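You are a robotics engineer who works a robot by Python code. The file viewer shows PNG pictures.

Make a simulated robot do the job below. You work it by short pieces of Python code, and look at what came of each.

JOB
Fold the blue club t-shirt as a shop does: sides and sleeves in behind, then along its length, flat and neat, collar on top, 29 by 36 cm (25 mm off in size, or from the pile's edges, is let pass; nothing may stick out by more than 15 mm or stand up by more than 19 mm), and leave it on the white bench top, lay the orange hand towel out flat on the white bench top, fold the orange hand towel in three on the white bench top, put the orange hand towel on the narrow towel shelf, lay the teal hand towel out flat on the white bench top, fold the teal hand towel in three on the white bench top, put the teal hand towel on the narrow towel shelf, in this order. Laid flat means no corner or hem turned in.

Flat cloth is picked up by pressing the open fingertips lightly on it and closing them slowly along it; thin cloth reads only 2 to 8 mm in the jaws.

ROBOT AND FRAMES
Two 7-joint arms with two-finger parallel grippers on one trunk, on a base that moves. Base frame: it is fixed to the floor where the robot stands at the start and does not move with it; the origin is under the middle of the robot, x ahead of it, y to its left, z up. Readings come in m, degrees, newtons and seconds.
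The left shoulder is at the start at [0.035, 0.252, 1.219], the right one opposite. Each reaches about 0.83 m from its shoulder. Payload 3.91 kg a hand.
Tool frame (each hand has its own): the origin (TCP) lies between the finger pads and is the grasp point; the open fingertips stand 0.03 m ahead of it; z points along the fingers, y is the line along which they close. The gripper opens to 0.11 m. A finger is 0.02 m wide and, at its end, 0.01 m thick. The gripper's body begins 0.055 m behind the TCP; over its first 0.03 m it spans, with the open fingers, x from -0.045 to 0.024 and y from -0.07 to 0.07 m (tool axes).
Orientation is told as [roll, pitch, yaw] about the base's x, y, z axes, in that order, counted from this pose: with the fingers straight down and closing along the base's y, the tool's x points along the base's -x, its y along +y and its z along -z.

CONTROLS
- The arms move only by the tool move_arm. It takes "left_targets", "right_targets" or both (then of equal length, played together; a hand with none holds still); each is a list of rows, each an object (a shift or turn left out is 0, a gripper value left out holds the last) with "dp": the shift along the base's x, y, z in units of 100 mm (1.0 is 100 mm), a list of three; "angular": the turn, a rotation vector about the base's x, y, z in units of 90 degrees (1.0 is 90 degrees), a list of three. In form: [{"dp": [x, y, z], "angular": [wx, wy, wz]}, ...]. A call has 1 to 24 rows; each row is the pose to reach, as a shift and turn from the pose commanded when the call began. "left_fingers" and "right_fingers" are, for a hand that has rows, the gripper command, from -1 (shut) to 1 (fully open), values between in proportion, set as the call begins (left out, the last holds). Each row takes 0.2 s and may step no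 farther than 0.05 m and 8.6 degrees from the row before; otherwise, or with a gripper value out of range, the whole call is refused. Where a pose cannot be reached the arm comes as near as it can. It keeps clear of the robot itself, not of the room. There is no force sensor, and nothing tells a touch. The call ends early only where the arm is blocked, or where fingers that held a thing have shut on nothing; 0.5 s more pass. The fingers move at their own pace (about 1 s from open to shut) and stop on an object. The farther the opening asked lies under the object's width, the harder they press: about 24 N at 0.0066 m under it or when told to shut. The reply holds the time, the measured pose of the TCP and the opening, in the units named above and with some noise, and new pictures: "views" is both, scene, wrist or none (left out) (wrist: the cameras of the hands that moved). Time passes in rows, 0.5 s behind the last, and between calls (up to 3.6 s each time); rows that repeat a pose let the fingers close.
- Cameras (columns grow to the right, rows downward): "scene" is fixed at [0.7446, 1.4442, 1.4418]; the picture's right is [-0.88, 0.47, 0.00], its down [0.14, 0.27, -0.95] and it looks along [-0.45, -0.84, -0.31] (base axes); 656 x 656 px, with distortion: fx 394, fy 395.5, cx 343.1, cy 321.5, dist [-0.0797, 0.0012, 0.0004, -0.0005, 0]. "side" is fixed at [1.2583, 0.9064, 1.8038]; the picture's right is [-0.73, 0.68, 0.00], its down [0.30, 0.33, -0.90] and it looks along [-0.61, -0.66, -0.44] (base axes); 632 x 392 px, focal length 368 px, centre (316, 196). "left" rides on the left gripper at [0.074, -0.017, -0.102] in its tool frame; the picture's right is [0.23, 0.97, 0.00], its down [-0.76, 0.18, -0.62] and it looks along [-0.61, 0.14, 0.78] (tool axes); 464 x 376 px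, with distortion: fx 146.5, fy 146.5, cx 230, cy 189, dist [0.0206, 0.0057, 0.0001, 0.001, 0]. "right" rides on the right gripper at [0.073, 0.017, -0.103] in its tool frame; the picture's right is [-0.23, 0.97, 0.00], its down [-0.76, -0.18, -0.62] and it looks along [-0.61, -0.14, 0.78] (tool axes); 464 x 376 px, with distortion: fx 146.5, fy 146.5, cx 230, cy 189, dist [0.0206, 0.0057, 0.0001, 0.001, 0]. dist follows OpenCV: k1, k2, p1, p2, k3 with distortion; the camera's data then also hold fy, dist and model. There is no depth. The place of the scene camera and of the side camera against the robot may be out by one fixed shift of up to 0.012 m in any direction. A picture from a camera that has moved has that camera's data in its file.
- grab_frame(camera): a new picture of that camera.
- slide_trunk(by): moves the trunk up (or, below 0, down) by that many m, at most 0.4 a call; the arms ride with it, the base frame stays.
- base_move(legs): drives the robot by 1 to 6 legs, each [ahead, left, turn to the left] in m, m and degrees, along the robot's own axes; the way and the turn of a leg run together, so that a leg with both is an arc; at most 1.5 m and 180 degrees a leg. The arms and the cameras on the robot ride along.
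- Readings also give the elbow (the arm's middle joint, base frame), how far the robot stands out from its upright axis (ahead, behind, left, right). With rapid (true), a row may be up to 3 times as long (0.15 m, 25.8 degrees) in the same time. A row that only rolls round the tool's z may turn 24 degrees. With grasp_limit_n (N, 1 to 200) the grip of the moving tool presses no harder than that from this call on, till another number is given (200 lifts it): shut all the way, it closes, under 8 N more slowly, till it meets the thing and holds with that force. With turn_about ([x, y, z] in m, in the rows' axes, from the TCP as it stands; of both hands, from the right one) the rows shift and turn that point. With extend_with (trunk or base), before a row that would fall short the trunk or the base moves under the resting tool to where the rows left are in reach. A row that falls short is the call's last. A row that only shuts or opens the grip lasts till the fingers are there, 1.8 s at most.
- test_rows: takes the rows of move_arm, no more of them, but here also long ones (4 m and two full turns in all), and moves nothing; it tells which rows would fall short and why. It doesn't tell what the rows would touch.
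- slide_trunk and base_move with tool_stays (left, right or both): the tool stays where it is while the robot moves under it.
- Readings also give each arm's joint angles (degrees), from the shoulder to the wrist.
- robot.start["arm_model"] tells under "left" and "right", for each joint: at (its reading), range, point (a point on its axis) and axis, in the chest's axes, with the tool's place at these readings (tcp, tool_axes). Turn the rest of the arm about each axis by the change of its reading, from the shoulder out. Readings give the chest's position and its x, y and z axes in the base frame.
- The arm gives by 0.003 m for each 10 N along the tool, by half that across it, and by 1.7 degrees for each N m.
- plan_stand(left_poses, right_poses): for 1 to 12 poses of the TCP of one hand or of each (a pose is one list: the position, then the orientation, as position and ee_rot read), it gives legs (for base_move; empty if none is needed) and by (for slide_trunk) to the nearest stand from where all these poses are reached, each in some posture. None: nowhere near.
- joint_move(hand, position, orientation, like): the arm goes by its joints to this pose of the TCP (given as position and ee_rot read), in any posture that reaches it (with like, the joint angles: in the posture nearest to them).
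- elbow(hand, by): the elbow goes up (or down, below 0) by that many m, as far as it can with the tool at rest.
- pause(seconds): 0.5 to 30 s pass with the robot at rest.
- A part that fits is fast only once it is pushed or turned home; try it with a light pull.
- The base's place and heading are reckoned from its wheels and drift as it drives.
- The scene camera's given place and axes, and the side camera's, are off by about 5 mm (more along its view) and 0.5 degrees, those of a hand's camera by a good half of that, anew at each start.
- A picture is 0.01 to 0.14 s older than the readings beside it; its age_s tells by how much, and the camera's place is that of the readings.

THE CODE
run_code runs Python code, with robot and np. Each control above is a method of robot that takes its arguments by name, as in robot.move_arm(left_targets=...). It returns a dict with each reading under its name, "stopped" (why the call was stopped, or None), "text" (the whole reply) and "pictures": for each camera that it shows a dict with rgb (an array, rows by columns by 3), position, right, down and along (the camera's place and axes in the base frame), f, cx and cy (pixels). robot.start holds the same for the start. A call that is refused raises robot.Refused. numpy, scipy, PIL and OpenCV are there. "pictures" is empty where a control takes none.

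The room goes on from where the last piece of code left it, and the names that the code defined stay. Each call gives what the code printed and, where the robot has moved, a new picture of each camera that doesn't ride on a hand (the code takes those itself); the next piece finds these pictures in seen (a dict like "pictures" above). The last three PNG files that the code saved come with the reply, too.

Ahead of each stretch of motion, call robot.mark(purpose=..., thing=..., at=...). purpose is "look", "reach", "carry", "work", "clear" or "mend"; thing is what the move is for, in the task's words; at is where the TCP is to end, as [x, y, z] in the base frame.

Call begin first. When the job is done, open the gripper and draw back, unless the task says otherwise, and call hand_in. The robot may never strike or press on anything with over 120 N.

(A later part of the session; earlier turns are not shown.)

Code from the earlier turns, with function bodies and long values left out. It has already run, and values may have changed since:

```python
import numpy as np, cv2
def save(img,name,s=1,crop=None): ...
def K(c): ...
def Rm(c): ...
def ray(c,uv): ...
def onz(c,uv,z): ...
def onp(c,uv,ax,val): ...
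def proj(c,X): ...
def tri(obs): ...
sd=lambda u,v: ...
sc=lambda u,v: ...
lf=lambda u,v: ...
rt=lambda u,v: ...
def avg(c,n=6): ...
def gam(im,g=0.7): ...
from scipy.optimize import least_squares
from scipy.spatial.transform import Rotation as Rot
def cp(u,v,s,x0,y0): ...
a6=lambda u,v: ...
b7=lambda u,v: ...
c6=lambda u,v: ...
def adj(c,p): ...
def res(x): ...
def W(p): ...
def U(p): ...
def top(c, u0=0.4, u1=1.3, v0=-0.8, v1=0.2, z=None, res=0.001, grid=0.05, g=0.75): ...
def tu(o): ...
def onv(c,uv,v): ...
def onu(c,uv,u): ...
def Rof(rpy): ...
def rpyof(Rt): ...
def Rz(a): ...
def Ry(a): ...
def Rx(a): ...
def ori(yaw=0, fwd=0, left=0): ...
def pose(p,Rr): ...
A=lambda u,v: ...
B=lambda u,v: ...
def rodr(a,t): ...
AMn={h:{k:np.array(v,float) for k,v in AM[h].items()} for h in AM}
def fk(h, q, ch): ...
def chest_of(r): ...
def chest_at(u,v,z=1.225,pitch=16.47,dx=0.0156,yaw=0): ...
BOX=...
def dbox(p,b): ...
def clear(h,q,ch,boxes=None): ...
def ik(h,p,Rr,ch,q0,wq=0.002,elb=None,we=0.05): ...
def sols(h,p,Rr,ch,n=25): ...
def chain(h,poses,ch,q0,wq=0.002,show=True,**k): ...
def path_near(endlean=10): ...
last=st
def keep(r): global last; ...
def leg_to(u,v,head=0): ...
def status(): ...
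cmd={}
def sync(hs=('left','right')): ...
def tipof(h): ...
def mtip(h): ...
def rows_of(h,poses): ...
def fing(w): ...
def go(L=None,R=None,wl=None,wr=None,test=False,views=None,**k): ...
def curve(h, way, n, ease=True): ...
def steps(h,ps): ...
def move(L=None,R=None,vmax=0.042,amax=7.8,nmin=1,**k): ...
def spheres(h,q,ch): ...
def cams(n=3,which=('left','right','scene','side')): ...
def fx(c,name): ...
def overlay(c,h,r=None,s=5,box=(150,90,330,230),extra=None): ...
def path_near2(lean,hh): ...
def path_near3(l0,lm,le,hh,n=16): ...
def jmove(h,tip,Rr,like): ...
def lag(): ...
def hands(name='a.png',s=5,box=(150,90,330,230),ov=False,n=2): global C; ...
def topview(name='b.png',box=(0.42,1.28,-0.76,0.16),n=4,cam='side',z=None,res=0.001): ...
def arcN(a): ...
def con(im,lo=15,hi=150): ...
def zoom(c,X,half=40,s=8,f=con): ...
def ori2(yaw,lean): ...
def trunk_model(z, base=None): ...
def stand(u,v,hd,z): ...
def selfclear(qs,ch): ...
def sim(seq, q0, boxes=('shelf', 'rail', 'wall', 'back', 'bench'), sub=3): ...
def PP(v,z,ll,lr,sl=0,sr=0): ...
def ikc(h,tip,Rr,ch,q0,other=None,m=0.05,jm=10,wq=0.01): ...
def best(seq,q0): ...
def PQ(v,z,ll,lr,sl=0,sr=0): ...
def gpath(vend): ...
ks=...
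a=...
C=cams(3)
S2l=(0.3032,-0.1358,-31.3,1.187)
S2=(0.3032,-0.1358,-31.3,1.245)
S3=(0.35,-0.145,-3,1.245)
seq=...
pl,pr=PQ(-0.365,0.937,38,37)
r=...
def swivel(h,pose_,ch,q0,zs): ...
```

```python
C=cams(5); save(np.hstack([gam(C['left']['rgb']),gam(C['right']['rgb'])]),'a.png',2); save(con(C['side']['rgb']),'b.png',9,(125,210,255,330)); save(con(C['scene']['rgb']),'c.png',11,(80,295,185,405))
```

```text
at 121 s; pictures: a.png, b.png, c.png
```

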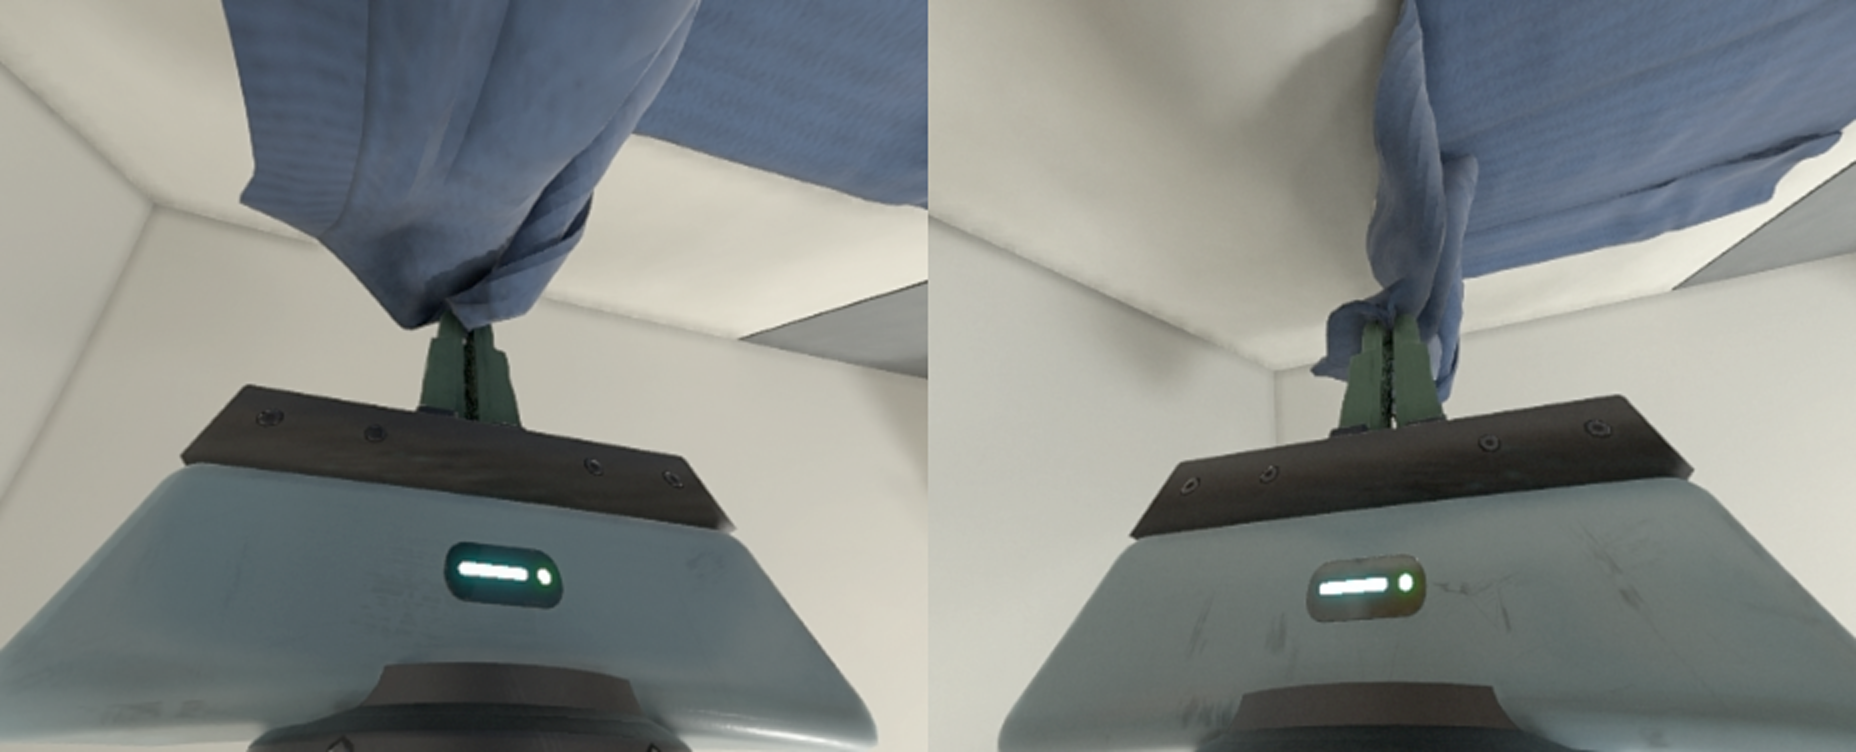

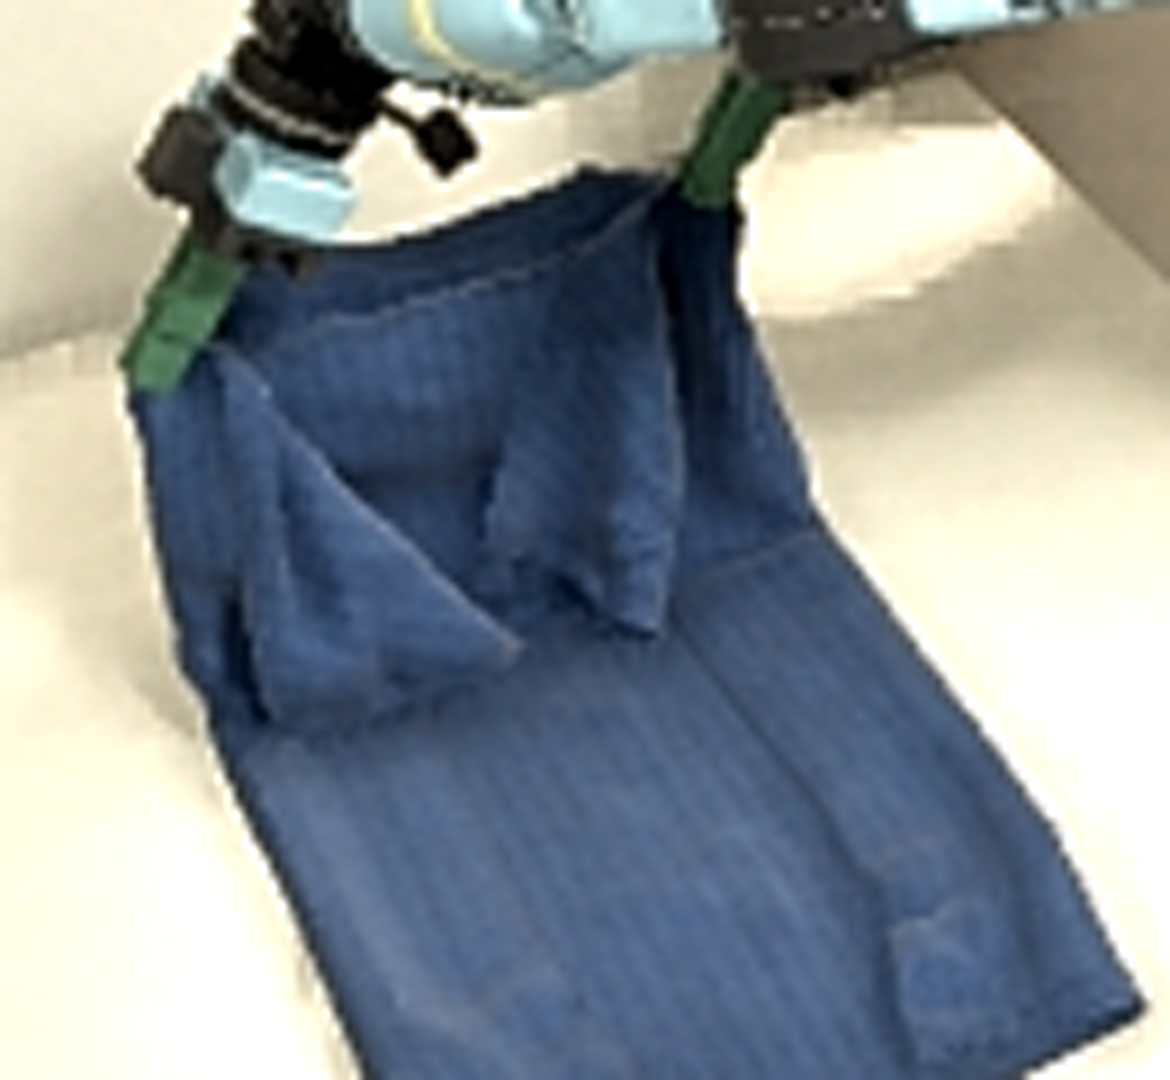

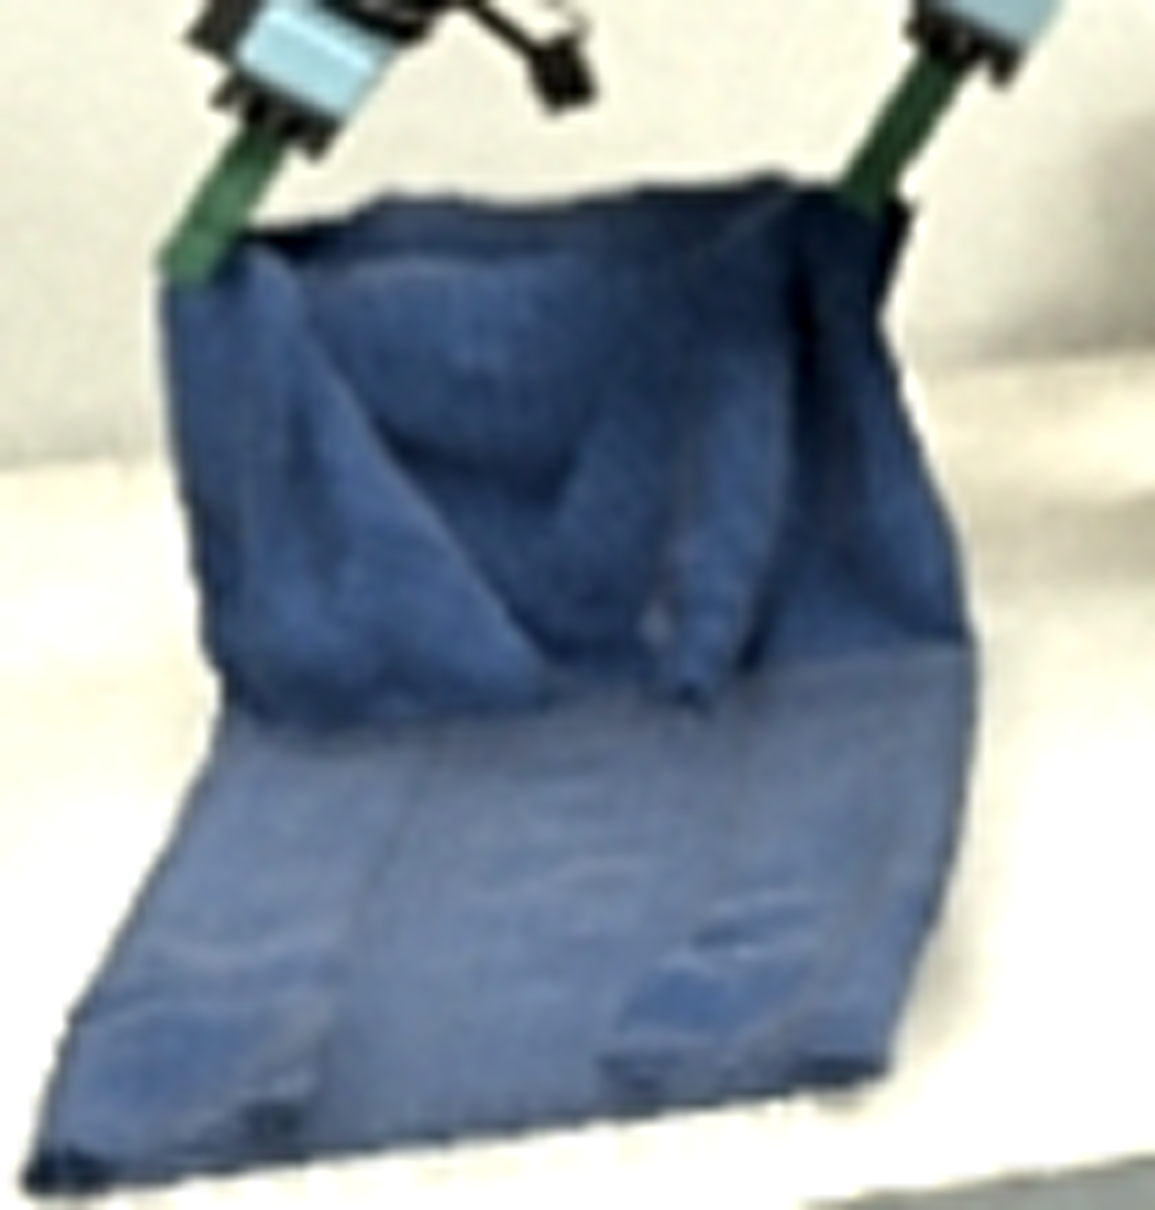

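```python
status()
```

```text
t 120.2 base [ 0.3032 -0.1359] -31.3 chest [ 0.3022 -0.1343  1.2498] pitch 11.0
left tip [ 0.9932 -0.3642  0.9325] rpy [  0.1 -37.8  -0.2] w 0.0033 [  93.    6. -106.   46. -124.   65.  -94.] elb [ 0.73 -0.1   1.19] ('back', 0.277)
right tip [ 0.7338 -0.3695  0.9386] rpy [  0.2 -36.7  -0.1] w 0.0033 [ 44.   6. -46. 106.  17. -88.  22.] elb [ 0.35 -0.48  0.98] ('rail', 0.062)
at 121 s; pictures: none, as the robot has not moved
```

```python
C=cams(3)
save(C['side']['rgb'],'a.png',3,(150,60,480,330)) if False else None
print(C.keys(), C['side'].keys())
```

```text
dict_keys(['left', 'right', 'scene', 'side']) dict_keys(['position', 'right', 'down', 'along', 'f', 'cx', 'cy', 'age_s', 'rgb'])
at 121 s; pictures: none, as the robot has not moved
```

```python
print(BOX)
a=zoom(C['side'],[0.86,-0.33,0.82],half=70,s=6)
b=zoom(C['scene'],[0.86,-0.33,0.82],half=70,s=6)
save(np.hstack([a,b]),'a.png')
save(np.hstack([gam(C['left']['rgb']),gam(C['right']['rgb'])]),'b.png',2)
```

```text
{'shelf': ([-0.135, -0.76, 1.172], [0.46, -0.548, 1.203]), 'rail': ([-0.12, -0.76, 0.82], [0.45, -0.61, 1.07]), 'wall': ([-2, -1.5, 0], [2, -0.75, 3]), 'back': ([1.25, -2, 0], [2, 2, 3]), 'bench': ([0.456, -0.75, 0.7], [1.25, 0.135, 0.736])}
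crop 110 196 6
crop 61 272 6
at 121 s; pictures: a.png, b.png
```

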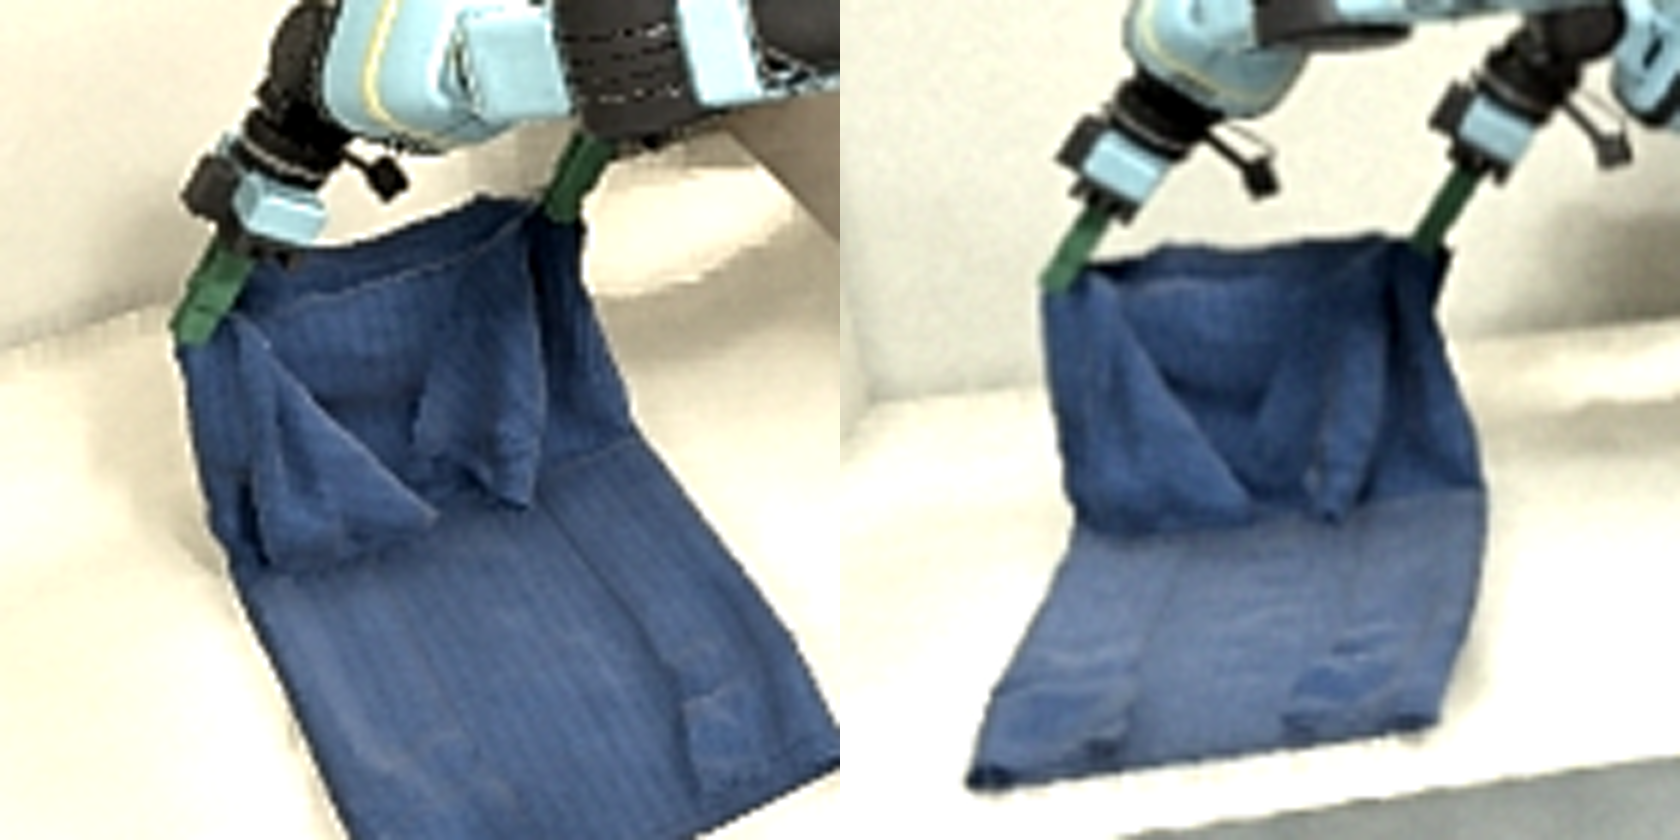

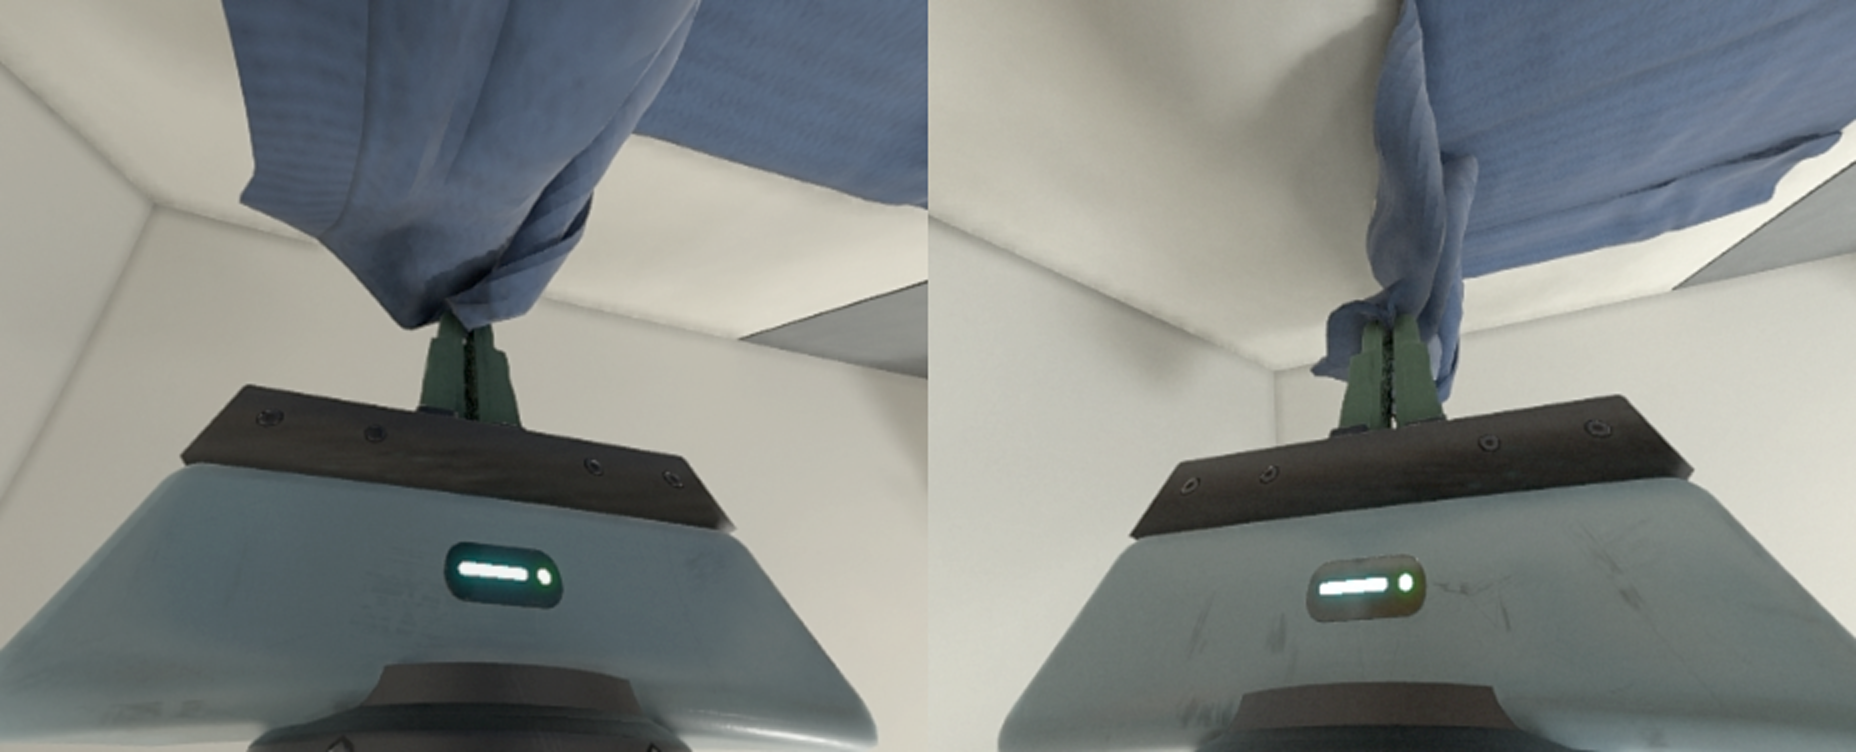

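```python
q0={h:last[h+'_joint angles'] for h in('left','right')}
S0=(0.303,-0.136,-31.3,1.25)
for S1 in [(0.345,-0.15,-16,1.25),(0.36,-0.16,-12,1.25)]:
  print('=====',S1)
  seq=[(S0,*PQ(-0.365,0.936,38,37)),(S1,*PQ(-0.365,0.936,38,37)),(S1,*PQ(-0.305,0.988,40,37)),(S1,*PQ(-0.265,0.99,40,37)),(S1,*PQ(-0.21,0.947,40,35)),(S1,*PQ(-0.16,0.90,38,30)),(S1,*PQ(-0.125,0.868,38,28)),(S1,*PQ(-0.07,0.82,36,25)),(S1,*PQ(-0.02,0.775,35,22))]
  q=sim(seq,q0)
```

```text
===== (0.345, -0.15, -16, 1.25)
(0.303, -0.136, -31.3, 1.25) tight: {}
     l [ 0.993 -0.365  0.936] [  94.    6. -106.   46. -124.   65.  -94.] err 0.000 0.0 [ 0.74 -0.09  1.2 ]
     r [ 0.733 -0.369  0.939] [ 44.   6. -46. 106.  17. -88.  22.] err 0.000 0.0 [ 0.35 -0.48  0.98]
(0.345, -0.15, -16, 1.25) tight: {'rrail': 0.013, 'lchest': 0.021}
     l [ 0.993 -0.365  0.936] [  91.  -17. -105.   28. -123.   61. -104.] err 0.000 0.0 [ 0.69 -0.12  1.18]
     r [ 0.733 -0.369  0.939] [ 31.  20. -38. 128.  12. -96.  32.] err 0.000 0.0 [ 0.39 -0.53  0.95]
(0.345, -0.15, -16, 1.25) tight: {'rrail': 0.028, 'lchest': 0.035}
     l [ 0.993 -0.305  0.988] [ 100.    2. -105.   61. -125.   70.  -92.] err 0.000 0.0 [ 0.75 -0.02  1.23]
     r [ 0.733 -0.309  0.991] [  38.   10.  -44.  129.    8. -109.   35.] err 0.000 0.0 [ 0.45 -0.48  0.96]
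(0.345, -0.15, -16, 1.25) tight: {'rchest': 0.029}
     l [ 0.993 -0.265  0.99 ] [ 101.    9. -106.   71. -127.   71.  -89.] err 0.000 0.0 [0.76 0.02 1.24]
     r [ 0.733 -0.269  0.993] [  39.    4.  -49.  127.    3. -111.   37.] err 0.000 0.0 [ 0.46 -0.45  0.96]
(0.345, -0.15, -16, 1.25) tight: {'rchest': 0.01}
     l [ 0.993 -0.21   0.947] [  99.   17. -109.   80. -132.   67.  -85.] err 0.000 0.0 [0.76 0.07 1.22]
     r [ 0.733 -0.214  0.95 ] [  37.   -0.  -56.  118.   -2. -106.   41.] err 0.000 0.0 [ 0.45 -0.42  0.95]
(0.345, -0.15, -16, 1.25) tight: {'rchest': -0.012}
     l [ 0.993 -0.16   0.9  ] [  95.   24. -111.   82. -135.   63.  -85.] err 0.000 0.0 [0.76 0.1  1.2 ]
     r [ 0.733 -0.164  0.903] [  36.   -6.  -60.  106.   -3. -102.   44.] err 0.000 0.0 [ 0.45 -0.38  0.95]
(0.345, -0.15, -16, 1.25) tight: {'rchest': -0.026}
     l [ 0.993 -0.125  0.868] [  93.   28. -113.   83. -139.   59.  -83.] err 0.000 0.0 [0.76 0.13 1.19]
     r [ 0.733 -0.129  0.871] [ 35. -10. -62.  98.  -5. -98.  47.] err 0.000 0.0 [ 0.45 -0.36  0.95]
(0.345, -0.15, -16, 1.25) tight: {'rchest': -0.052}
     l [ 0.993 -0.07   0.82 ] [  89.   33. -115.   82. -142.   52.  -84.] err 0.000 0.0 [0.75 0.16 1.17]
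     r [ 0.733 -0.074  0.823] [ 34. -17. -65.  81.  -6. -91.  50.] err 0.000 0.0 [ 0.45 -0.31  0.97]
(0.345, -0.15, -16, 1.25) tight: {'rchest': -0.057}
     l [ 0.993 -0.02   0.775] [  84.   36. -117.   78. -145.   45.  -83.] err 0.000 0.0 [0.74 0.18 1.15]
     r [ 0.733 -0.024  0.778] [ 54. -21. -90.  64.  21. -78.  73.] err 0.004 1.0 [ 0.53 -0.31  1.02]
===== (0.36, -0.16, -12, 1.25)
(0.303, -0.136, -31.3, 1.25) tight: {}
     l [ 0.993 -0.365  0.936] [  94.    6. -106.   46. -124.   65.  -94.] err 0.000 0.0 [ 0.74 -0.09  1.2 ]
     r [ 0.733 -0.369  0.939] [ 44.   6. -46. 106.  17. -88.  22.] err 0.000 0.0 [ 0.35 -0.48  0.98]
(0.36, -0.16, -12, 1.25) tight: {'rshelf': 0.037, 'rrail': -0.002, 'lchest': 0.017}
     l [ 0.993 -0.365  0.936] [  91.  -20. -105.   30. -123.   62. -103.] err 0.000 0.0 [ 0.69 -0.12  1.18]
     r [ 0.733 -0.369  0.939] [ 26.  22. -37. 134.   9. -98.  35.] err 0.000 0.0 [ 0.4  -0.54  0.95]
(0.36, -0.16, -12, 1.25) tight: {'rrail': 0.015, 'lchest': 0.03}
     l [ 0.993 -0.305  0.988] [ 100.   -2. -105.   62. -126.   70.  -92.] err 0.000 0.0 [ 0.75 -0.02  1.23]
     r [ 0.733 -0.309  0.991] [  35.   11.  -44.  134.    5. -113.   37.] err 0.000 0.0 [ 0.47 -0.49  0.95]
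(0.36, -0.16, -12, 1.25) tight: {}
     l [ 0.993 -0.265  0.99 ] [ 101.    6. -106.   72. -127.   70.  -90.] err 0.000 0.0 [0.76 0.02 1.24]
     r [ 0.733 -0.269  0.993] [  47.   14.  -58.  131.   11. -113.   55.] err 0.000 0.0 [ 0.52 -0.51  0.99]
(0.36, -0.16, -12, 1.25) tight: {}
     l [ 0.993 -0.21   0.947] [  98.   14. -109.   80. -132.   67.  -86.] err 0.000 0.0 [0.76 0.07 1.22]
     r [ 0.733 -0.214  0.95 ] [  45.    7.  -65.  122.    6. -109.   58.] err 0.000 0.0 [ 0.52 -0.47  0.98]
(0.36, -0.16, -12, 1.25) tight: {'rchest': 0.017}
     l [ 0.993 -0.16   0.9  ] [  95.   20. -112.   83. -135.   63.  -85.] err 0.000 0.0 [0.76 0.1  1.2 ]
     r [ 0.733 -0.164  0.903] [  44.    1.  -68.  110.    5. -105.   60.] err 0.000 0.0 [ 0.51 -0.42  0.97]
(0.36, -0.16, -12, 1.25) tight: {'rchest': 0.001}
     l [ 0.993 -0.125  0.868] [  93.   24. -113.   84. -139.   59.  -84.] err 0.000 0.0 [0.76 0.13 1.19]
     r [ 0.733 -0.129  0.871] [  42.   -4.  -71.  101.    4. -101.   61.] err 0.000 0.0 [ 0.51 -0.4   0.97]
(0.36, -0.16, -12, 1.25) tight: {'rchest': -0.026}
     l [ 0.993 -0.07   0.82 ] [  89.   30. -116.   82. -142.   52.  -84.] err 0.000 0.0 [0.75 0.16 1.17]
     r [ 0.733 -0.074  0.823] [ 41. -12. -73.  85.   3. -94.  63.] err 0.000 0.0 [ 0.51 -0.35  0.97]
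(0.36, -0.16, -12, 1.25) tight: {'rchest': -0.041}
     l [ 0.993 -0.02   0.775] [  85.   33. -117.   78. -145.   45.  -85.] err 0.000 0.0 [0.73 0.18 1.15]
     r [ 0.733 -0.024  0.778] [ 43. -21. -77.  66.   6. -84.  67.] err 0.000 0.0 [ 0.51 -0.3   0.99]
at 121 s; pictures: none, as the robot has not moved
```

```python
S1=(0.35,-0.148,-14,1.25)
seq=[(S0,*PQ(-0.365,0.936,38,37)),(S0,*PQ(-0.335,0.962,39,37)),(S0,*PQ(-0.315,0.978,39,37)),(S1,*PQ(-0.315,0.978,39,37))]
q=sim(seq,q0)
swivel('right',PQ(-0.315,0.978,39,37)[1],stand(*S1),q['right'],[0.98,1.0,1.03,1.06,1.09,1.12,1.15])
```

```text
(0.303, -0.136, -31.3, 1.25) tight: {}
     l [ 0.993 -0.365  0.936] [  94.    6. -106.   46. -124.   65.  -94.] err 0.000 0.0 [ 0.74 -0.09  1.2 ]
     r [ 0.733 -0.369  0.939] [ 44.   6. -46. 106.  17. -88.  22.] err 0.000 0.0 [ 0.35 -0.48  0.98]
(0.303, -0.136, -31.3, 1.25) tight: {'rchest': 0.03}
     l [ 0.993 -0.335  0.962] [  98.   14. -106.   60. -125.   69.  -89.] err 0.000 0.0 [ 0.76 -0.05  1.22]
     r [ 0.733 -0.339  0.965] [ 45.   3. -48. 108.  15. -93.  25.] err 0.000 0.0 [ 0.37 -0.46  0.98]
(0.303, -0.136, -31.3, 1.25) tight: {'rchest': 0.023}
     l [ 0.993 -0.315  0.978] [ 100.   19. -106.   67. -125.   71.  -88.] err 0.000 0.0 [ 0.77 -0.03  1.23]
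     r [ 0.733 -0.319  0.981] [ 47.  -0. -49. 108.  14. -96.  26.] err 0.000 0.0 [ 0.38 -0.45  0.99]
(0.35, -0.148, -14, 1.25) tight: {'rchest': 0.035}
     l [ 0.993 -0.315  0.978] [  98.   -4. -105.   54. -124.   68.  -95.] err 0.000 0.0 [ 0.73 -0.04  1.22]
     r [ 0.733 -0.319  0.981] [  35.   13.  -42.  132.    8. -108.   35.] err 0.000 0.0 [ 0.44 -0.49  0.95]
   [  42.   20.  -49.  132.   14. -106.   45.] [ 0.46 -0.53  0.98] {'shelf': 0.043, 'rail': 0.009, 'wall': 0.149} {'rchest': 0.081, 'rhead': 0.168}
   [  47.   23.  -54.  132.   18. -104.   51.] [ 0.47 -0.55  1.  ] {'shelf': 0.032, 'rail': -0.01, 'wall': 0.126} {'rchest': 0.093, 'rhead': 0.168}
   [  54.   28.  -61.  132.   23. -101.   59.] [ 0.49 -0.58  1.03] {'shelf': 0.01, 'rail': -0.022, 'wall': 0.101} {'rchest': 0.108, 'rhead': 0.168}
   [ 61.  30. -68. 132.  27. -98.  66.] [ 0.5  -0.59  1.06] {'shelf': -0.01, 'rail': -0.019, 'wall': 0.083} {'rchest': 0.112, 'rhead': 0.168}
   [ 68.  32. -75. 132.  30. -95.  72.] [ 0.51 -0.61  1.09] {'shelf': -0.029, 'rail': -0.005, 'wall': 0.07} {'rchest': 0.114, 'rhead': 0.168}
   [ 75.  34. -82. 132.  32. -92.  77.] [ 0.53 -0.62  1.12] {'shelf': -0.04, 'rail': 0.018, 'wall': 0.062} {'rchest': 0.114, 'rhead': 0.168}
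   [ 82.  34. -89. 132.  35. -88.  83.] [ 0.54 -0.62  1.15] {'shelf': -0.043, 'rail': 0.045, 'wall': 0.057} {'rchest': 0.114, 'rhead': 0.168}
at 121 s; pictures: none, as the robot has not moved
```

```python
swivel('right',PQ(-0.365,0.936,38,37)[1],stand(*S0),q0['right'],[1.0,1.02,1.035])
def swv(h,pose_,ch,q0,z):
    q=np.array(q0,float); lo,hi=AMn[h]['range'].T; p=np.array(pose_[0])-0.03*pose_[1][:,2]; qq=q.copy()
    def f(x):
        a,b,ps=fk(h,x,ch); return np.r_[(a-p)*10,Rot.from_matrix(b@pose_[1].T).as_rotvec()*2,(ps[3][2]-z)*1,np.radians(x-qq)*0.002]
    return least_squares(f,np.clip(q,lo+1.1,hi-1.1),bounds=(lo+1,hi-1),x_scale=30.).x
q1=dict(q0); q1['right']=swv('right',PQ(-0.365,0.936,38,37)[1],stand(*S0),q0['right'],1.025)
S2=(0.36,-0.15,-2,1.25)
seq=[(S0,*PQ(-0.365,0.936,38,37)),(S0,*PQ(-0.305,0.985,39,37)),(S0,*PQ(-0.265,0.985,39,37)),(S0,*PQ(-0.22,0.955,39,37)),(S2,*PQ(-0.22,0.955,39,37)),(S2,*PQ(-0.16,0.90,38,32)),(S2,*PQ(-0.125,0.868,38,28)),(S2,*PQ(-0.07,0.82,36,25)),(S2,*PQ(-0.02,0.775,35,22))]
q=sim(seq,q1)
```

```text
[ 50.  12. -54. 106.  22. -85.  31.] [ 0.35 -0.51  1.  ] {'shelf': 0.06, 'rail': 0.024, 'wall': 0.164} {'rchest': 0.062, 'rhead': 0.241}
   [ 55.  15. -60. 106.  26. -82.  36.] [ 0.36 -0.54  1.02] {'shelf': 0.042, 'rail': 0.001, 'wall': 0.141} {'rchest': 0.074, 'rhead': 0.241}
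   [ 59.  17. -64. 106.  28. -80.  40.] [ 0.36 -0.55  1.03] {'shelf': 0.03, 'rail': -0.013, 'wall': 0.127} {'rchest': 0.081, 'rhead': 0.237}
(0.303, -0.136, -31.3, 1.25) tight: {'rshelf': 0.038, 'rrail': -0.004}
     l [ 0.993 -0.365  0.936] [  94.    6. -106.   46. -124.   65.  -94.] err 0.000 0.0 [ 0.74 -0.09  1.2 ]
     r [ 0.733 -0.369  0.939] [ 56.  16. -62. 106.  26. -81.  38.] err 0.000 0.0 [ 0.36 -0.54  1.02]
(0.303, -0.136, -31.3, 1.25) tight: {'rrail': 0.006}
     l [ 0.993 -0.305  0.985] [ 101.   21. -106.   70. -125.   71.  -88.] err 0.000 0.0 [ 0.77 -0.02  1.24]
     r [ 0.733 -0.309  0.988] [ 60.   7. -63. 108.  25. -92.  43.] err 0.000 0.0 [ 0.4  -0.51  1.04]
(0.303, -0.136, -31.3, 1.25) tight: {'rrail': 0.038}
     l [ 0.993 -0.265  0.985] [ 102.   28. -107.   79. -127.   72.  -86.] err 0.000 0.0 [0.78 0.02 1.24]
     r [ 0.733 -0.269  0.988] [ 60.   2. -65. 107.  23. -94.  46.] err 0.000 0.0 [ 0.42 -0.48  1.04]
(0.303, -0.136, -31.3, 1.25) tight: {'rchest': 0.026}
     l [ 0.993 -0.22   0.955] [ 100.   35. -109.   85. -131.   69.  -83.] err 0.000 0.0 [0.78 0.06 1.23]
     r [ 0.733 -0.224  0.958] [ 58.  -3. -70. 102.  17. -91.  49.] err 0.000 0.0 [ 0.42 -0.45  1.02]
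(0.36, -0.15, -2, 1.25) tight: {}
     l [ 0.993 -0.22   0.955] [  96.   -3. -106.   62. -128.   64.  -97.] err 0.000 0.0 [0.71 0.04 1.21]
     r [ 0.733 -0.224  0.958] [  46.   19.  -64.  133.    7. -113.   67.] err 0.000 0.0 [ 0.56 -0.49  0.99]
(0.36, -0.15, -2, 1.25) tight: {}
     l [ 0.993 -0.16   0.9  ] [  93.    5. -109.   68. -132.   59.  -95.] err 0.000 0.0 [0.72 0.09 1.19]
     r [ 0.733 -0.164  0.903] [  44.   11.  -69.  119.    6. -108.   69.] err 0.000 0.0 [ 0.56 -0.44  0.97]
(0.36, -0.15, -2, 1.25) tight: {'rchest': 0.032}
     l [ 0.993 -0.125  0.868] [  90.    9. -111.   69. -135.   55.  -93.] err 0.000 0.0 [0.71 0.11 1.17]
     r [ 0.733 -0.129  0.871] [  44.    6.  -70.  110.    6. -105.   69.] err 0.000 0.0 [ 0.56 -0.41  0.97]
(0.36, -0.15, -2, 1.25) tight: {'rchest': 0.005}
     l [ 0.993 -0.07   0.82 ] [  87.   14. -113.   68. -137.   49.  -95.] err 0.000 0.0 [0.7  0.15 1.15]
     r [ 0.733 -0.074  0.823] [ 43.  -3. -72.  94.   5. -98.  71.] err 0.000 0.0 [ 0.55 -0.36  0.97]
(0.36, -0.15, -2, 1.25) tight: {'rchest': -0.022}
     l [ 0.993 -0.02   0.775] [  83.   18. -114.   64. -138.   42.  -96.] err 0.000 0.0 [0.69 0.17 1.13]
     r [ 0.733 -0.024  0.778] [ 42. -12. -73.  76.   6. -89.  72.] err 0.000 0.0 [ 0.55 -0.31  0.98]
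at 121 s; pictures: none, as the robot has not moved
```

```python
S1=(0.348,-0.143,-13,1.25)
seq=[(S0,*PQ(-0.365,0.936,38,37)),(S0,*PQ(-0.335,0.962,39,39,0,3)),(S1,*PQ(-0.335,0.962,39,39,0,3)),(S1,*PQ(-0.30,0.985,39,42,0,8)),(S1,*PQ(-0.265,0.985,39,43,0,12)),(S1,*PQ(-0.22,0.955,39,42,0,16))]
q=sim(seq,q0)
swivel('right',PQ(-0.22,0.955,39,42,0,16)[1],stand(*S1),q['right'],[1.0,1.03,1.06,1.09,1.12])
q2=dict(q); q2['right']=swv('right',PQ(-0.22,0.955,39,42,0,16)[1],stand(*S1),q['right'],1.06)
seq=[(S1,*PQ(-0.22,0.955,39,42,0,16)),(S1,*PQ(-0.16,0.90,38,35,0,16)),(S1,*PQ(-0.125,0.868,38,30,0,16)),(S1,*PQ(-0.07,0.82,36,25,0,16)),(S1,*PQ(-0.02,0.775,35,20,0,16))]
q=sim(seq,q2)
```

```text
(0.303, -0.136, -31.3, 1.25) tight: {}
     l [ 0.993 -0.365  0.936] [  94.    6. -106.   46. -124.   65.  -94.] err 0.000 0.0 [ 0.74 -0.09  1.2 ]
     r [ 0.733 -0.369  0.939] [ 44.   6. -46. 106.  17. -88.  22.] err 0.000 0.0 [ 0.35 -0.48  0.98]
(0.303, -0.136, -31.3, 1.25) tight: {'rchest': 0.031}
     l [ 0.993 -0.335  0.962] [  98.   14. -106.   60. -125.   69.  -89.] err 0.000 0.0 [ 0.76 -0.05  1.22]
     r [ 0.733 -0.339  0.965] [ 44.   3. -46. 109.  16. -90.  25.] err 0.000 0.0 [ 0.36 -0.46  0.98]
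(0.348, -0.143, -13, 1.25) tight: {'rrail': 0.029, 'lchest': 0.028}
     l [ 0.993 -0.335  0.962] [  95.  -13. -105.   40. -124.   65. -100.] err 0.000 0.0 [ 0.71 -0.07  1.2 ]
     r [ 0.733 -0.339  0.965] [ 30.  19. -37. 133.  11. -99.  35.] err 0.000 0.0 [ 0.41 -0.51  0.95]
(0.348, -0.143, -13, 1.25) tight: {'rrail': 0.037, 'lchest': 0.034}
     l [ 0.993 -0.3    0.985] [  99.   -4. -104.   55. -124.   68.  -96.] err 0.000 0.0 [ 0.73 -0.02  1.22]
     r [ 0.733 -0.304  0.988] [  30.   14.  -38.  135.    8. -100.   38.] err 0.000 0.0 [ 0.42 -0.48  0.94]
(0.348, -0.143, -13, 1.25) tight: {}
     l [ 0.993 -0.265  0.985] [ 100.    3. -105.   65. -125.   69.  -93.] err 0.000 0.0 [0.75 0.01 1.23]
     r [ 0.733 -0.269  0.988] [ 29.  11. -41. 134.   5. -98.  41.] err 0.000 0.0 [ 0.42 -0.46  0.94]
(0.348, -0.143, -13, 1.25) tight: {'rchest': 0.035}
     l [ 0.993 -0.22   0.955] [  98.   11. -107.   73. -129.   67.  -89.] err 0.000 0.0 [0.75 0.06 1.22]
     r [ 0.733 -0.224  0.958] [ 26.   7. -45. 129.   2. -91.  44.] err 0.000 0.0 [ 0.4  -0.44  0.93]
   [ 49.  22. -67. 129.  13. -88.  72.] [ 0.48 -0.54  1.  ] {'shelf': 0.041, 'rail': 0.009, 'wall': 0.141} {'rchest': 0.089, 'rhead': 0.204}
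   [ 56.  25. -74. 129.  16. -86.  80.] [ 0.51 -0.55  1.03] {'shelf': 0.02, 'rail': 0.006, 'wall': 0.123} {'rchest': 0.098, 'rhead': 0.204}
   [ 64.  26. -81. 129.  18. -84.  87.] [ 0.53 -0.57  1.06] {'shelf': 0.003, 'rail': 0.015, 'wall': 0.111} {'rchest': 0.098, 'rhead': 0.204}
   [ 71.  27. -88. 129.  20. -82.  93.] [ 0.54 -0.57  1.09] {'shelf': -0.009, 'rail': 0.029, 'wall': 0.104} {'rchest': 0.098, 'rhead': 0.204}
   [ 78.  27. -95. 129.  21. -79. 100.] [ 0.56 -0.58  1.12] {'shelf': -0.015, 'rail': 0.052, 'wall': 0.102} {'rchest': 0.098, 'rhead': 0.204}
(0.348, -0.143, -13, 1.25) tight: {'rshelf': 0.003, 'rrail': 0.015}
     l [ 0.993 -0.22   0.955] [  98.   11. -107.   73. -129.   67.  -89.] err 0.000 0.0 [0.75 0.06 1.22]
     r [ 0.733 -0.224  0.958] [ 64.  26. -81. 129.  18. -84.  87.] err 0.000 0.0 [ 0.53 -0.57  1.06]
(0.348, -0.143, -13, 1.25) tight: {'rshelf': 0.015, 'rrail': 0.03}
     l [ 0.993 -0.16   0.9  ] [  94.   18. -111.   78. -134.   62.  -87.] err 0.000 0.0 [0.75 0.1  1.2 ]
     r [ 0.733 -0.164  0.903] [ 61.  16. -84. 117.  20. -81.  86.] err 0.000 0.0 [ 0.54 -0.51  1.04]
(0.348, -0.143, -13, 1.25) tight: {}
     l [ 0.993 -0.125  0.868] [  92.   22. -112.   80. -138.   59.  -85.] err 0.000 0.0 [0.75 0.13 1.18]
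     r [ 0.733 -0.129  0.871] [ 60.  10. -85. 108.  23. -79.  85.] err 0.000 0.0 [ 0.55 -0.48  1.03]
(0.348, -0.143, -13, 1.25) tight: {'rchest': 0.033}
     l [ 0.993 -0.07   0.82 ] [  88.   28. -114.   79. -140.   52.  -86.] err 0.000 0.0 [0.74 0.16 1.16]
     r [ 0.733 -0.074  0.823] [ 57.   1. -87.  94.  24. -74.  83.] err 0.000 0.0 [ 0.55 -0.42  1.02]
(0.348, -0.143, -13, 1.25) tight: {'rchest': 0.005}
     l [ 0.993 -0.02   0.775] [  84.   31. -116.   75. -143.   45.  -86.] err 0.000 0.0 [0.73 0.18 1.14]
     r [ 0.733 -0.024  0.778] [ 55.  -8. -88.  77.  28. -67.  79.] err 0.000 0.0 [ 0.55 -0.37  1.01]
at 121 s; pictures: none, as the robot has not moved
```

```python
S1=(0.348,-0.143,-13,1.25)
seq=[(S0,*PQ(-0.365,0.936,38,37)),(S0,*PQ(-0.335,0.962,39,39,0,3)),(S1,*PQ(-0.335,0.962,39,39,0,3)),(S1,*PQ(-0.30,0.985,39,42,0,8)),(S1,*PQ(-0.265,0.985,39,43,0,13)),(S1,*PQ(-0.22,0.955,39,42,0,19)),(S1,*PQ(-0.18,0.92,39,40,0,24))]
q=sim(seq,q0)
swivel('right',PQ(-0.18,0.92,39,40,0,24)[1],stand(*S1),q['right'],[1.0,1.03,1.06,1.09,1.12])
q2=dict(q); q2['right']=swv('right',PQ(-0.18,0.92,39,40,0,24)[1],stand(*S1),q['right'],1.0)
seq=[(S1,*PQ(-0.18,0.92,39,40,0,24)),(S1,*PQ(-0.125,0.868,38,30,0,22)),(S1,*PQ(-0.09,0.838,36,25,0,20))]
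q=sim(seq,q2)
swivel('right',PQ(-0.09,0.838,36,25,0,20)[1],stand(*S1),q['right'],[1.0,1.03,1.06,1.09,1.12,1.15,1.2])
```

```text
(0.303, -0.136, -31.3, 1.25) tight: {}
     l [ 0.993 -0.365  0.936] [  94.    6. -106.   46. -124.   65.  -94.] err 0.000 0.0 [ 0.74 -0.09  1.2 ]
     r [ 0.733 -0.369  0.939] [ 44.   6. -46. 106.  17. -88.  22.] err 0.000 0.0 [ 0.35 -0.48  0.98]
(0.303, -0.136, -31.3, 1.25) tight: {'rchest': 0.031}
     l [ 0.993 -0.335  0.962] [  98.   14. -106.   60. -125.   69.  -89.] err 0.000 0.0 [ 0.76 -0.05  1.22]
     r [ 0.733 -0.339  0.965] [ 44.   3. -46. 109.  16. -90.  25.] err 0.000 0.0 [ 0.36 -0.46  0.98]
(0.348, -0.143, -13, 1.25) tight: {'rrail': 0.029, 'lchest': 0.028}
     l [ 0.993 -0.335  0.962] [  95.  -13. -105.   40. -124.   65. -100.] err 0.000 0.0 [ 0.71 -0.07  1.2 ]
     r [ 0.733 -0.339  0.965] [ 30.  19. -37. 133.  11. -99.  35.] err 0.000 0.0 [ 0.41 -0.51  0.95]
(0.348, -0.143, -13, 1.25) tight: {'rrail': 0.037, 'lchest': 0.034}
     l [ 0.993 -0.3    0.985] [  99.   -4. -104.   55. -124.   68.  -96.] err 0.000 0.0 [ 0.73 -0.02  1.22]
     r [ 0.733 -0.304  0.988] [  30.   14.  -38.  135.    8. -100.   38.] err 0.000 0.0 [ 0.42 -0.48  0.94]
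(0.348, -0.143, -13, 1.25) tight: {}
     l [ 0.993 -0.265  0.985] [ 100.    3. -105.   65. -125.   69.  -93.] err 0.000 0.0 [0.75 0.01 1.23]
     r [ 0.733 -0.269  0.988] [ 29.  11. -40. 134.   6. -97.  41.] err 0.000 0.0 [ 0.42 -0.46  0.94]
(0.348, -0.143, -13, 1.25) tight: {'rchest': 0.036}
     l [ 0.993 -0.22   0.955] [  98.   11. -107.   73. -129.   67.  -89.] err 0.000 0.0 [0.75 0.06 1.22]
     r [ 0.733 -0.224  0.958] [ 24.   8. -44. 129.   4. -89.  44.] err 0.000 0.0 [ 0.4  -0.44  0.93]
(0.348, -0.143, -13, 1.25) tight: {'rchest': 0.018}
     l [ 0.993 -0.18   0.92 ] [  96.   16. -110.   77. -133.   64.  -87.] err 0.000 0.0 [0.75 0.09 1.21]
     r [ 0.733 -0.184  0.923] [ 21.   5. -46. 123.   3. -81.  46.] err 0.000 0.0 [ 0.38 -0.42  0.92]
   [ 49.  22. -73. 123.  12. -76.  81.] [ 0.49 -0.53  1.  ] {'shelf': 0.042, 'rail': 0.014, 'wall': 0.146} {'rchest': 0.087, 'rhead': 0.242}
   [ 58.  23. -81. 123.  14. -75.  89.] [ 0.51 -0.55  1.03] {'shelf': 0.024, 'rail': 0.016, 'wall': 0.131} {'rchest': 0.096, 'rhead': 0.242}
   [ 65.  24. -89. 123.  15. -73.  97.] [ 0.53 -0.56  1.06] {'shelf': 0.009, 'rail': 0.028, 'wall': 0.123} {'rchest': 0.101, 'rhead': 0.235}
   [ 72.  24. -96. 123.  16. -71. 104.] [ 0.55 -0.56  1.09] {'shelf': -0.001, 'rail': 0.045, 'wall': 0.119} {'rchest': 0.104, 'rhead': 0.217}
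   [  79.   23. -102.  123.   17.  -69.  111.] [ 0.57 -0.56  1.12] {'shelf': -0.003, 'rail': 0.069, 'wall': 0.12} {'rchest': 0.105, 'rhead': 0.2}
(0.348, -0.143, -13, 1.25) tight: {'rrail': 0.014}
     l [ 0.993 -0.18   0.92 ] [  96.   16. -110.   77. -133.   64.  -87.] err 0.000 0.0 [0.75 0.09 1.21]
     r [ 0.733 -0.184  0.923] [ 49.  22. -73. 123.  12. -76.  81.] err 0.000 0.0 [ 0.49 -0.53  1.  ]
(0.348, -0.143, -13, 1.25) tight: {'rrail': 0.032}
     l [ 0.993 -0.125  0.868] [  92.   22. -112.   80. -138.   59.  -85.] err 0.000 0.0 [0.75 0.13 1.18]
     r [ 0.733 -0.129  0.871] [ 50.  12. -76. 110.  19. -75.  77.] err 0.000 0.0 [ 0.51 -0.48  0.99]
(0.348, -0.143, -13, 1.25) tight: {'rchest': 0.038}
     l [ 0.993 -0.09   0.838] [  90.   26. -114.   79. -138.   55.  -86.] err 0.000 0.0 [0.74 0.15 1.17]
     r [ 0.733 -0.094  0.841] [ 50.   5. -78. 100.  22. -75.  75.] err 0.000 0.0 [ 0.52 -0.44  0.99]
   [ 53.   6. -80. 100.  24. -74.  78.] [ 0.53 -0.45  1.  ] {'shelf': 0.075, 'rail': 0.107, 'wall': 0.23} {'rchest': 0.042, 'rhead': 0.243}
   [ 61.   7. -88. 100.  28. -70.  86.] [ 0.56 -0.46  1.03] {'shelf': 0.068, 'rail': 0.112, 'wall': 0.219} {'rchest': 0.052, 'rhead': 0.224}
   [ 68.   6. -96. 100.  31. -66.  93.] [ 0.58 -0.46  1.06] {'shelf': 0.06, 'rail': 0.119, 'wall': 0.215} {'rchest': 0.058, 'rhead': 0.205}
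   [  75.    5. -102.  100.   34.  -63.  100.] [ 0.6  -0.46  1.09] {'shelf': 0.058, 'rail': 0.132, 'wall': 0.216} {'rchest': 0.061, 'rhead': 0.186}
   [  81.    4. -109.  100.   36.  -59.  106.] [ 0.61 -0.46  1.12] {'shelf': 0.062, 'rail': 0.149, 'wall': 0.222} {'rchest': 0.06, 'rhead': 0.166}
   [  87.    1. -115.  100.   38.  -54.  113.] [ 0.62 -0.45  1.15] {'shelf': 0.069, 'rail': 0.165, 'wall': 0.232} {'rchest': 0.058, 'rhead': 0.146}
   [  96.   -4. -125.  100.   39.  -47.  125.] [ 0.64 -0.42  1.2 ] {'shelf': 0.076, 'rail': 0.195, 'wall': 0.259} {'rchest': 0.047, 'rhead': 0.111}
at 121 s; pictures: none, as the robot has not moved
```

```python
robot.mark(purpose='work',thing='blue club t-shirt (fold along its length)',at=list(W([0.86,-0.02,0.80])))
pl,pr=PQ(-0.34,0.958,39,39,0,3)
r=move(L=[pl],R=[pr]); status()
if not r.get('stopped') and abs(last['right_joint angles'][0]-44)<8:
    r=keep(robot.base_move(legs=[leg_to(0.348,-0.141,-13)],tool_stays='both')); sync(); status()
C=cams(2)
save(np.hstack([zoom(C['side'],[0.86,-0.33,0.82],half=70,s=6),zoom(C['scene'],[0.86,-0.33,0.82],half=70,s=6)]),'a.png')
```

```text
t 122.4 base [ 0.3032 -0.1359] -31.3 chest [ 0.3022 -0.1346  1.2498] pitch 11.0
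left tip [ 0.9937 -0.3388  0.9563] rpy [  0.3 -38.8  -0.2] w 0.0033 [  97.   13. -106.   58. -125.   68.  -90.] elb [ 0.76 -0.06  1.21] ('back', 0.279)
right tip [ 0.7339 -0.3439  0.9602] rpy [  3.8 -38.9  -2.4] w 0.0033 [ 43.   4. -46. 108.  16. -89.  24.] elb [ 0.35 -0.46  0.98] ('rail', 0.074)
STOPPED stopped in leg 1: the robot was blocked (the scanner: something stands in the base's way); the commanded pose is now the measured one
t 125.8 base [ 0.3157 -0.1396] -27.4 chest [ 0.3116 -0.1365  1.2497] pitch 11.0
left tip [ 0.993  -0.3391  0.9555] rpy [  0.1 -38.8   0.1] w 0.0033 [  96.    7. -106.   54. -125.   68.  -92.] elb [ 0.74 -0.06  1.21] ('back', 0.279)
right tip [ 0.7337 -0.3433  0.9607] rpy [  3.8 -39.1  -2.6] w 0.0033 [ 40.   8. -44. 114.  15. -91.  27.] elb [ 0.36 -0.47  0.97] ('rail', 0.064)
crop 110 196 6
crop 61 272 6
at 126 s; pictures: scene, side, a.png
```

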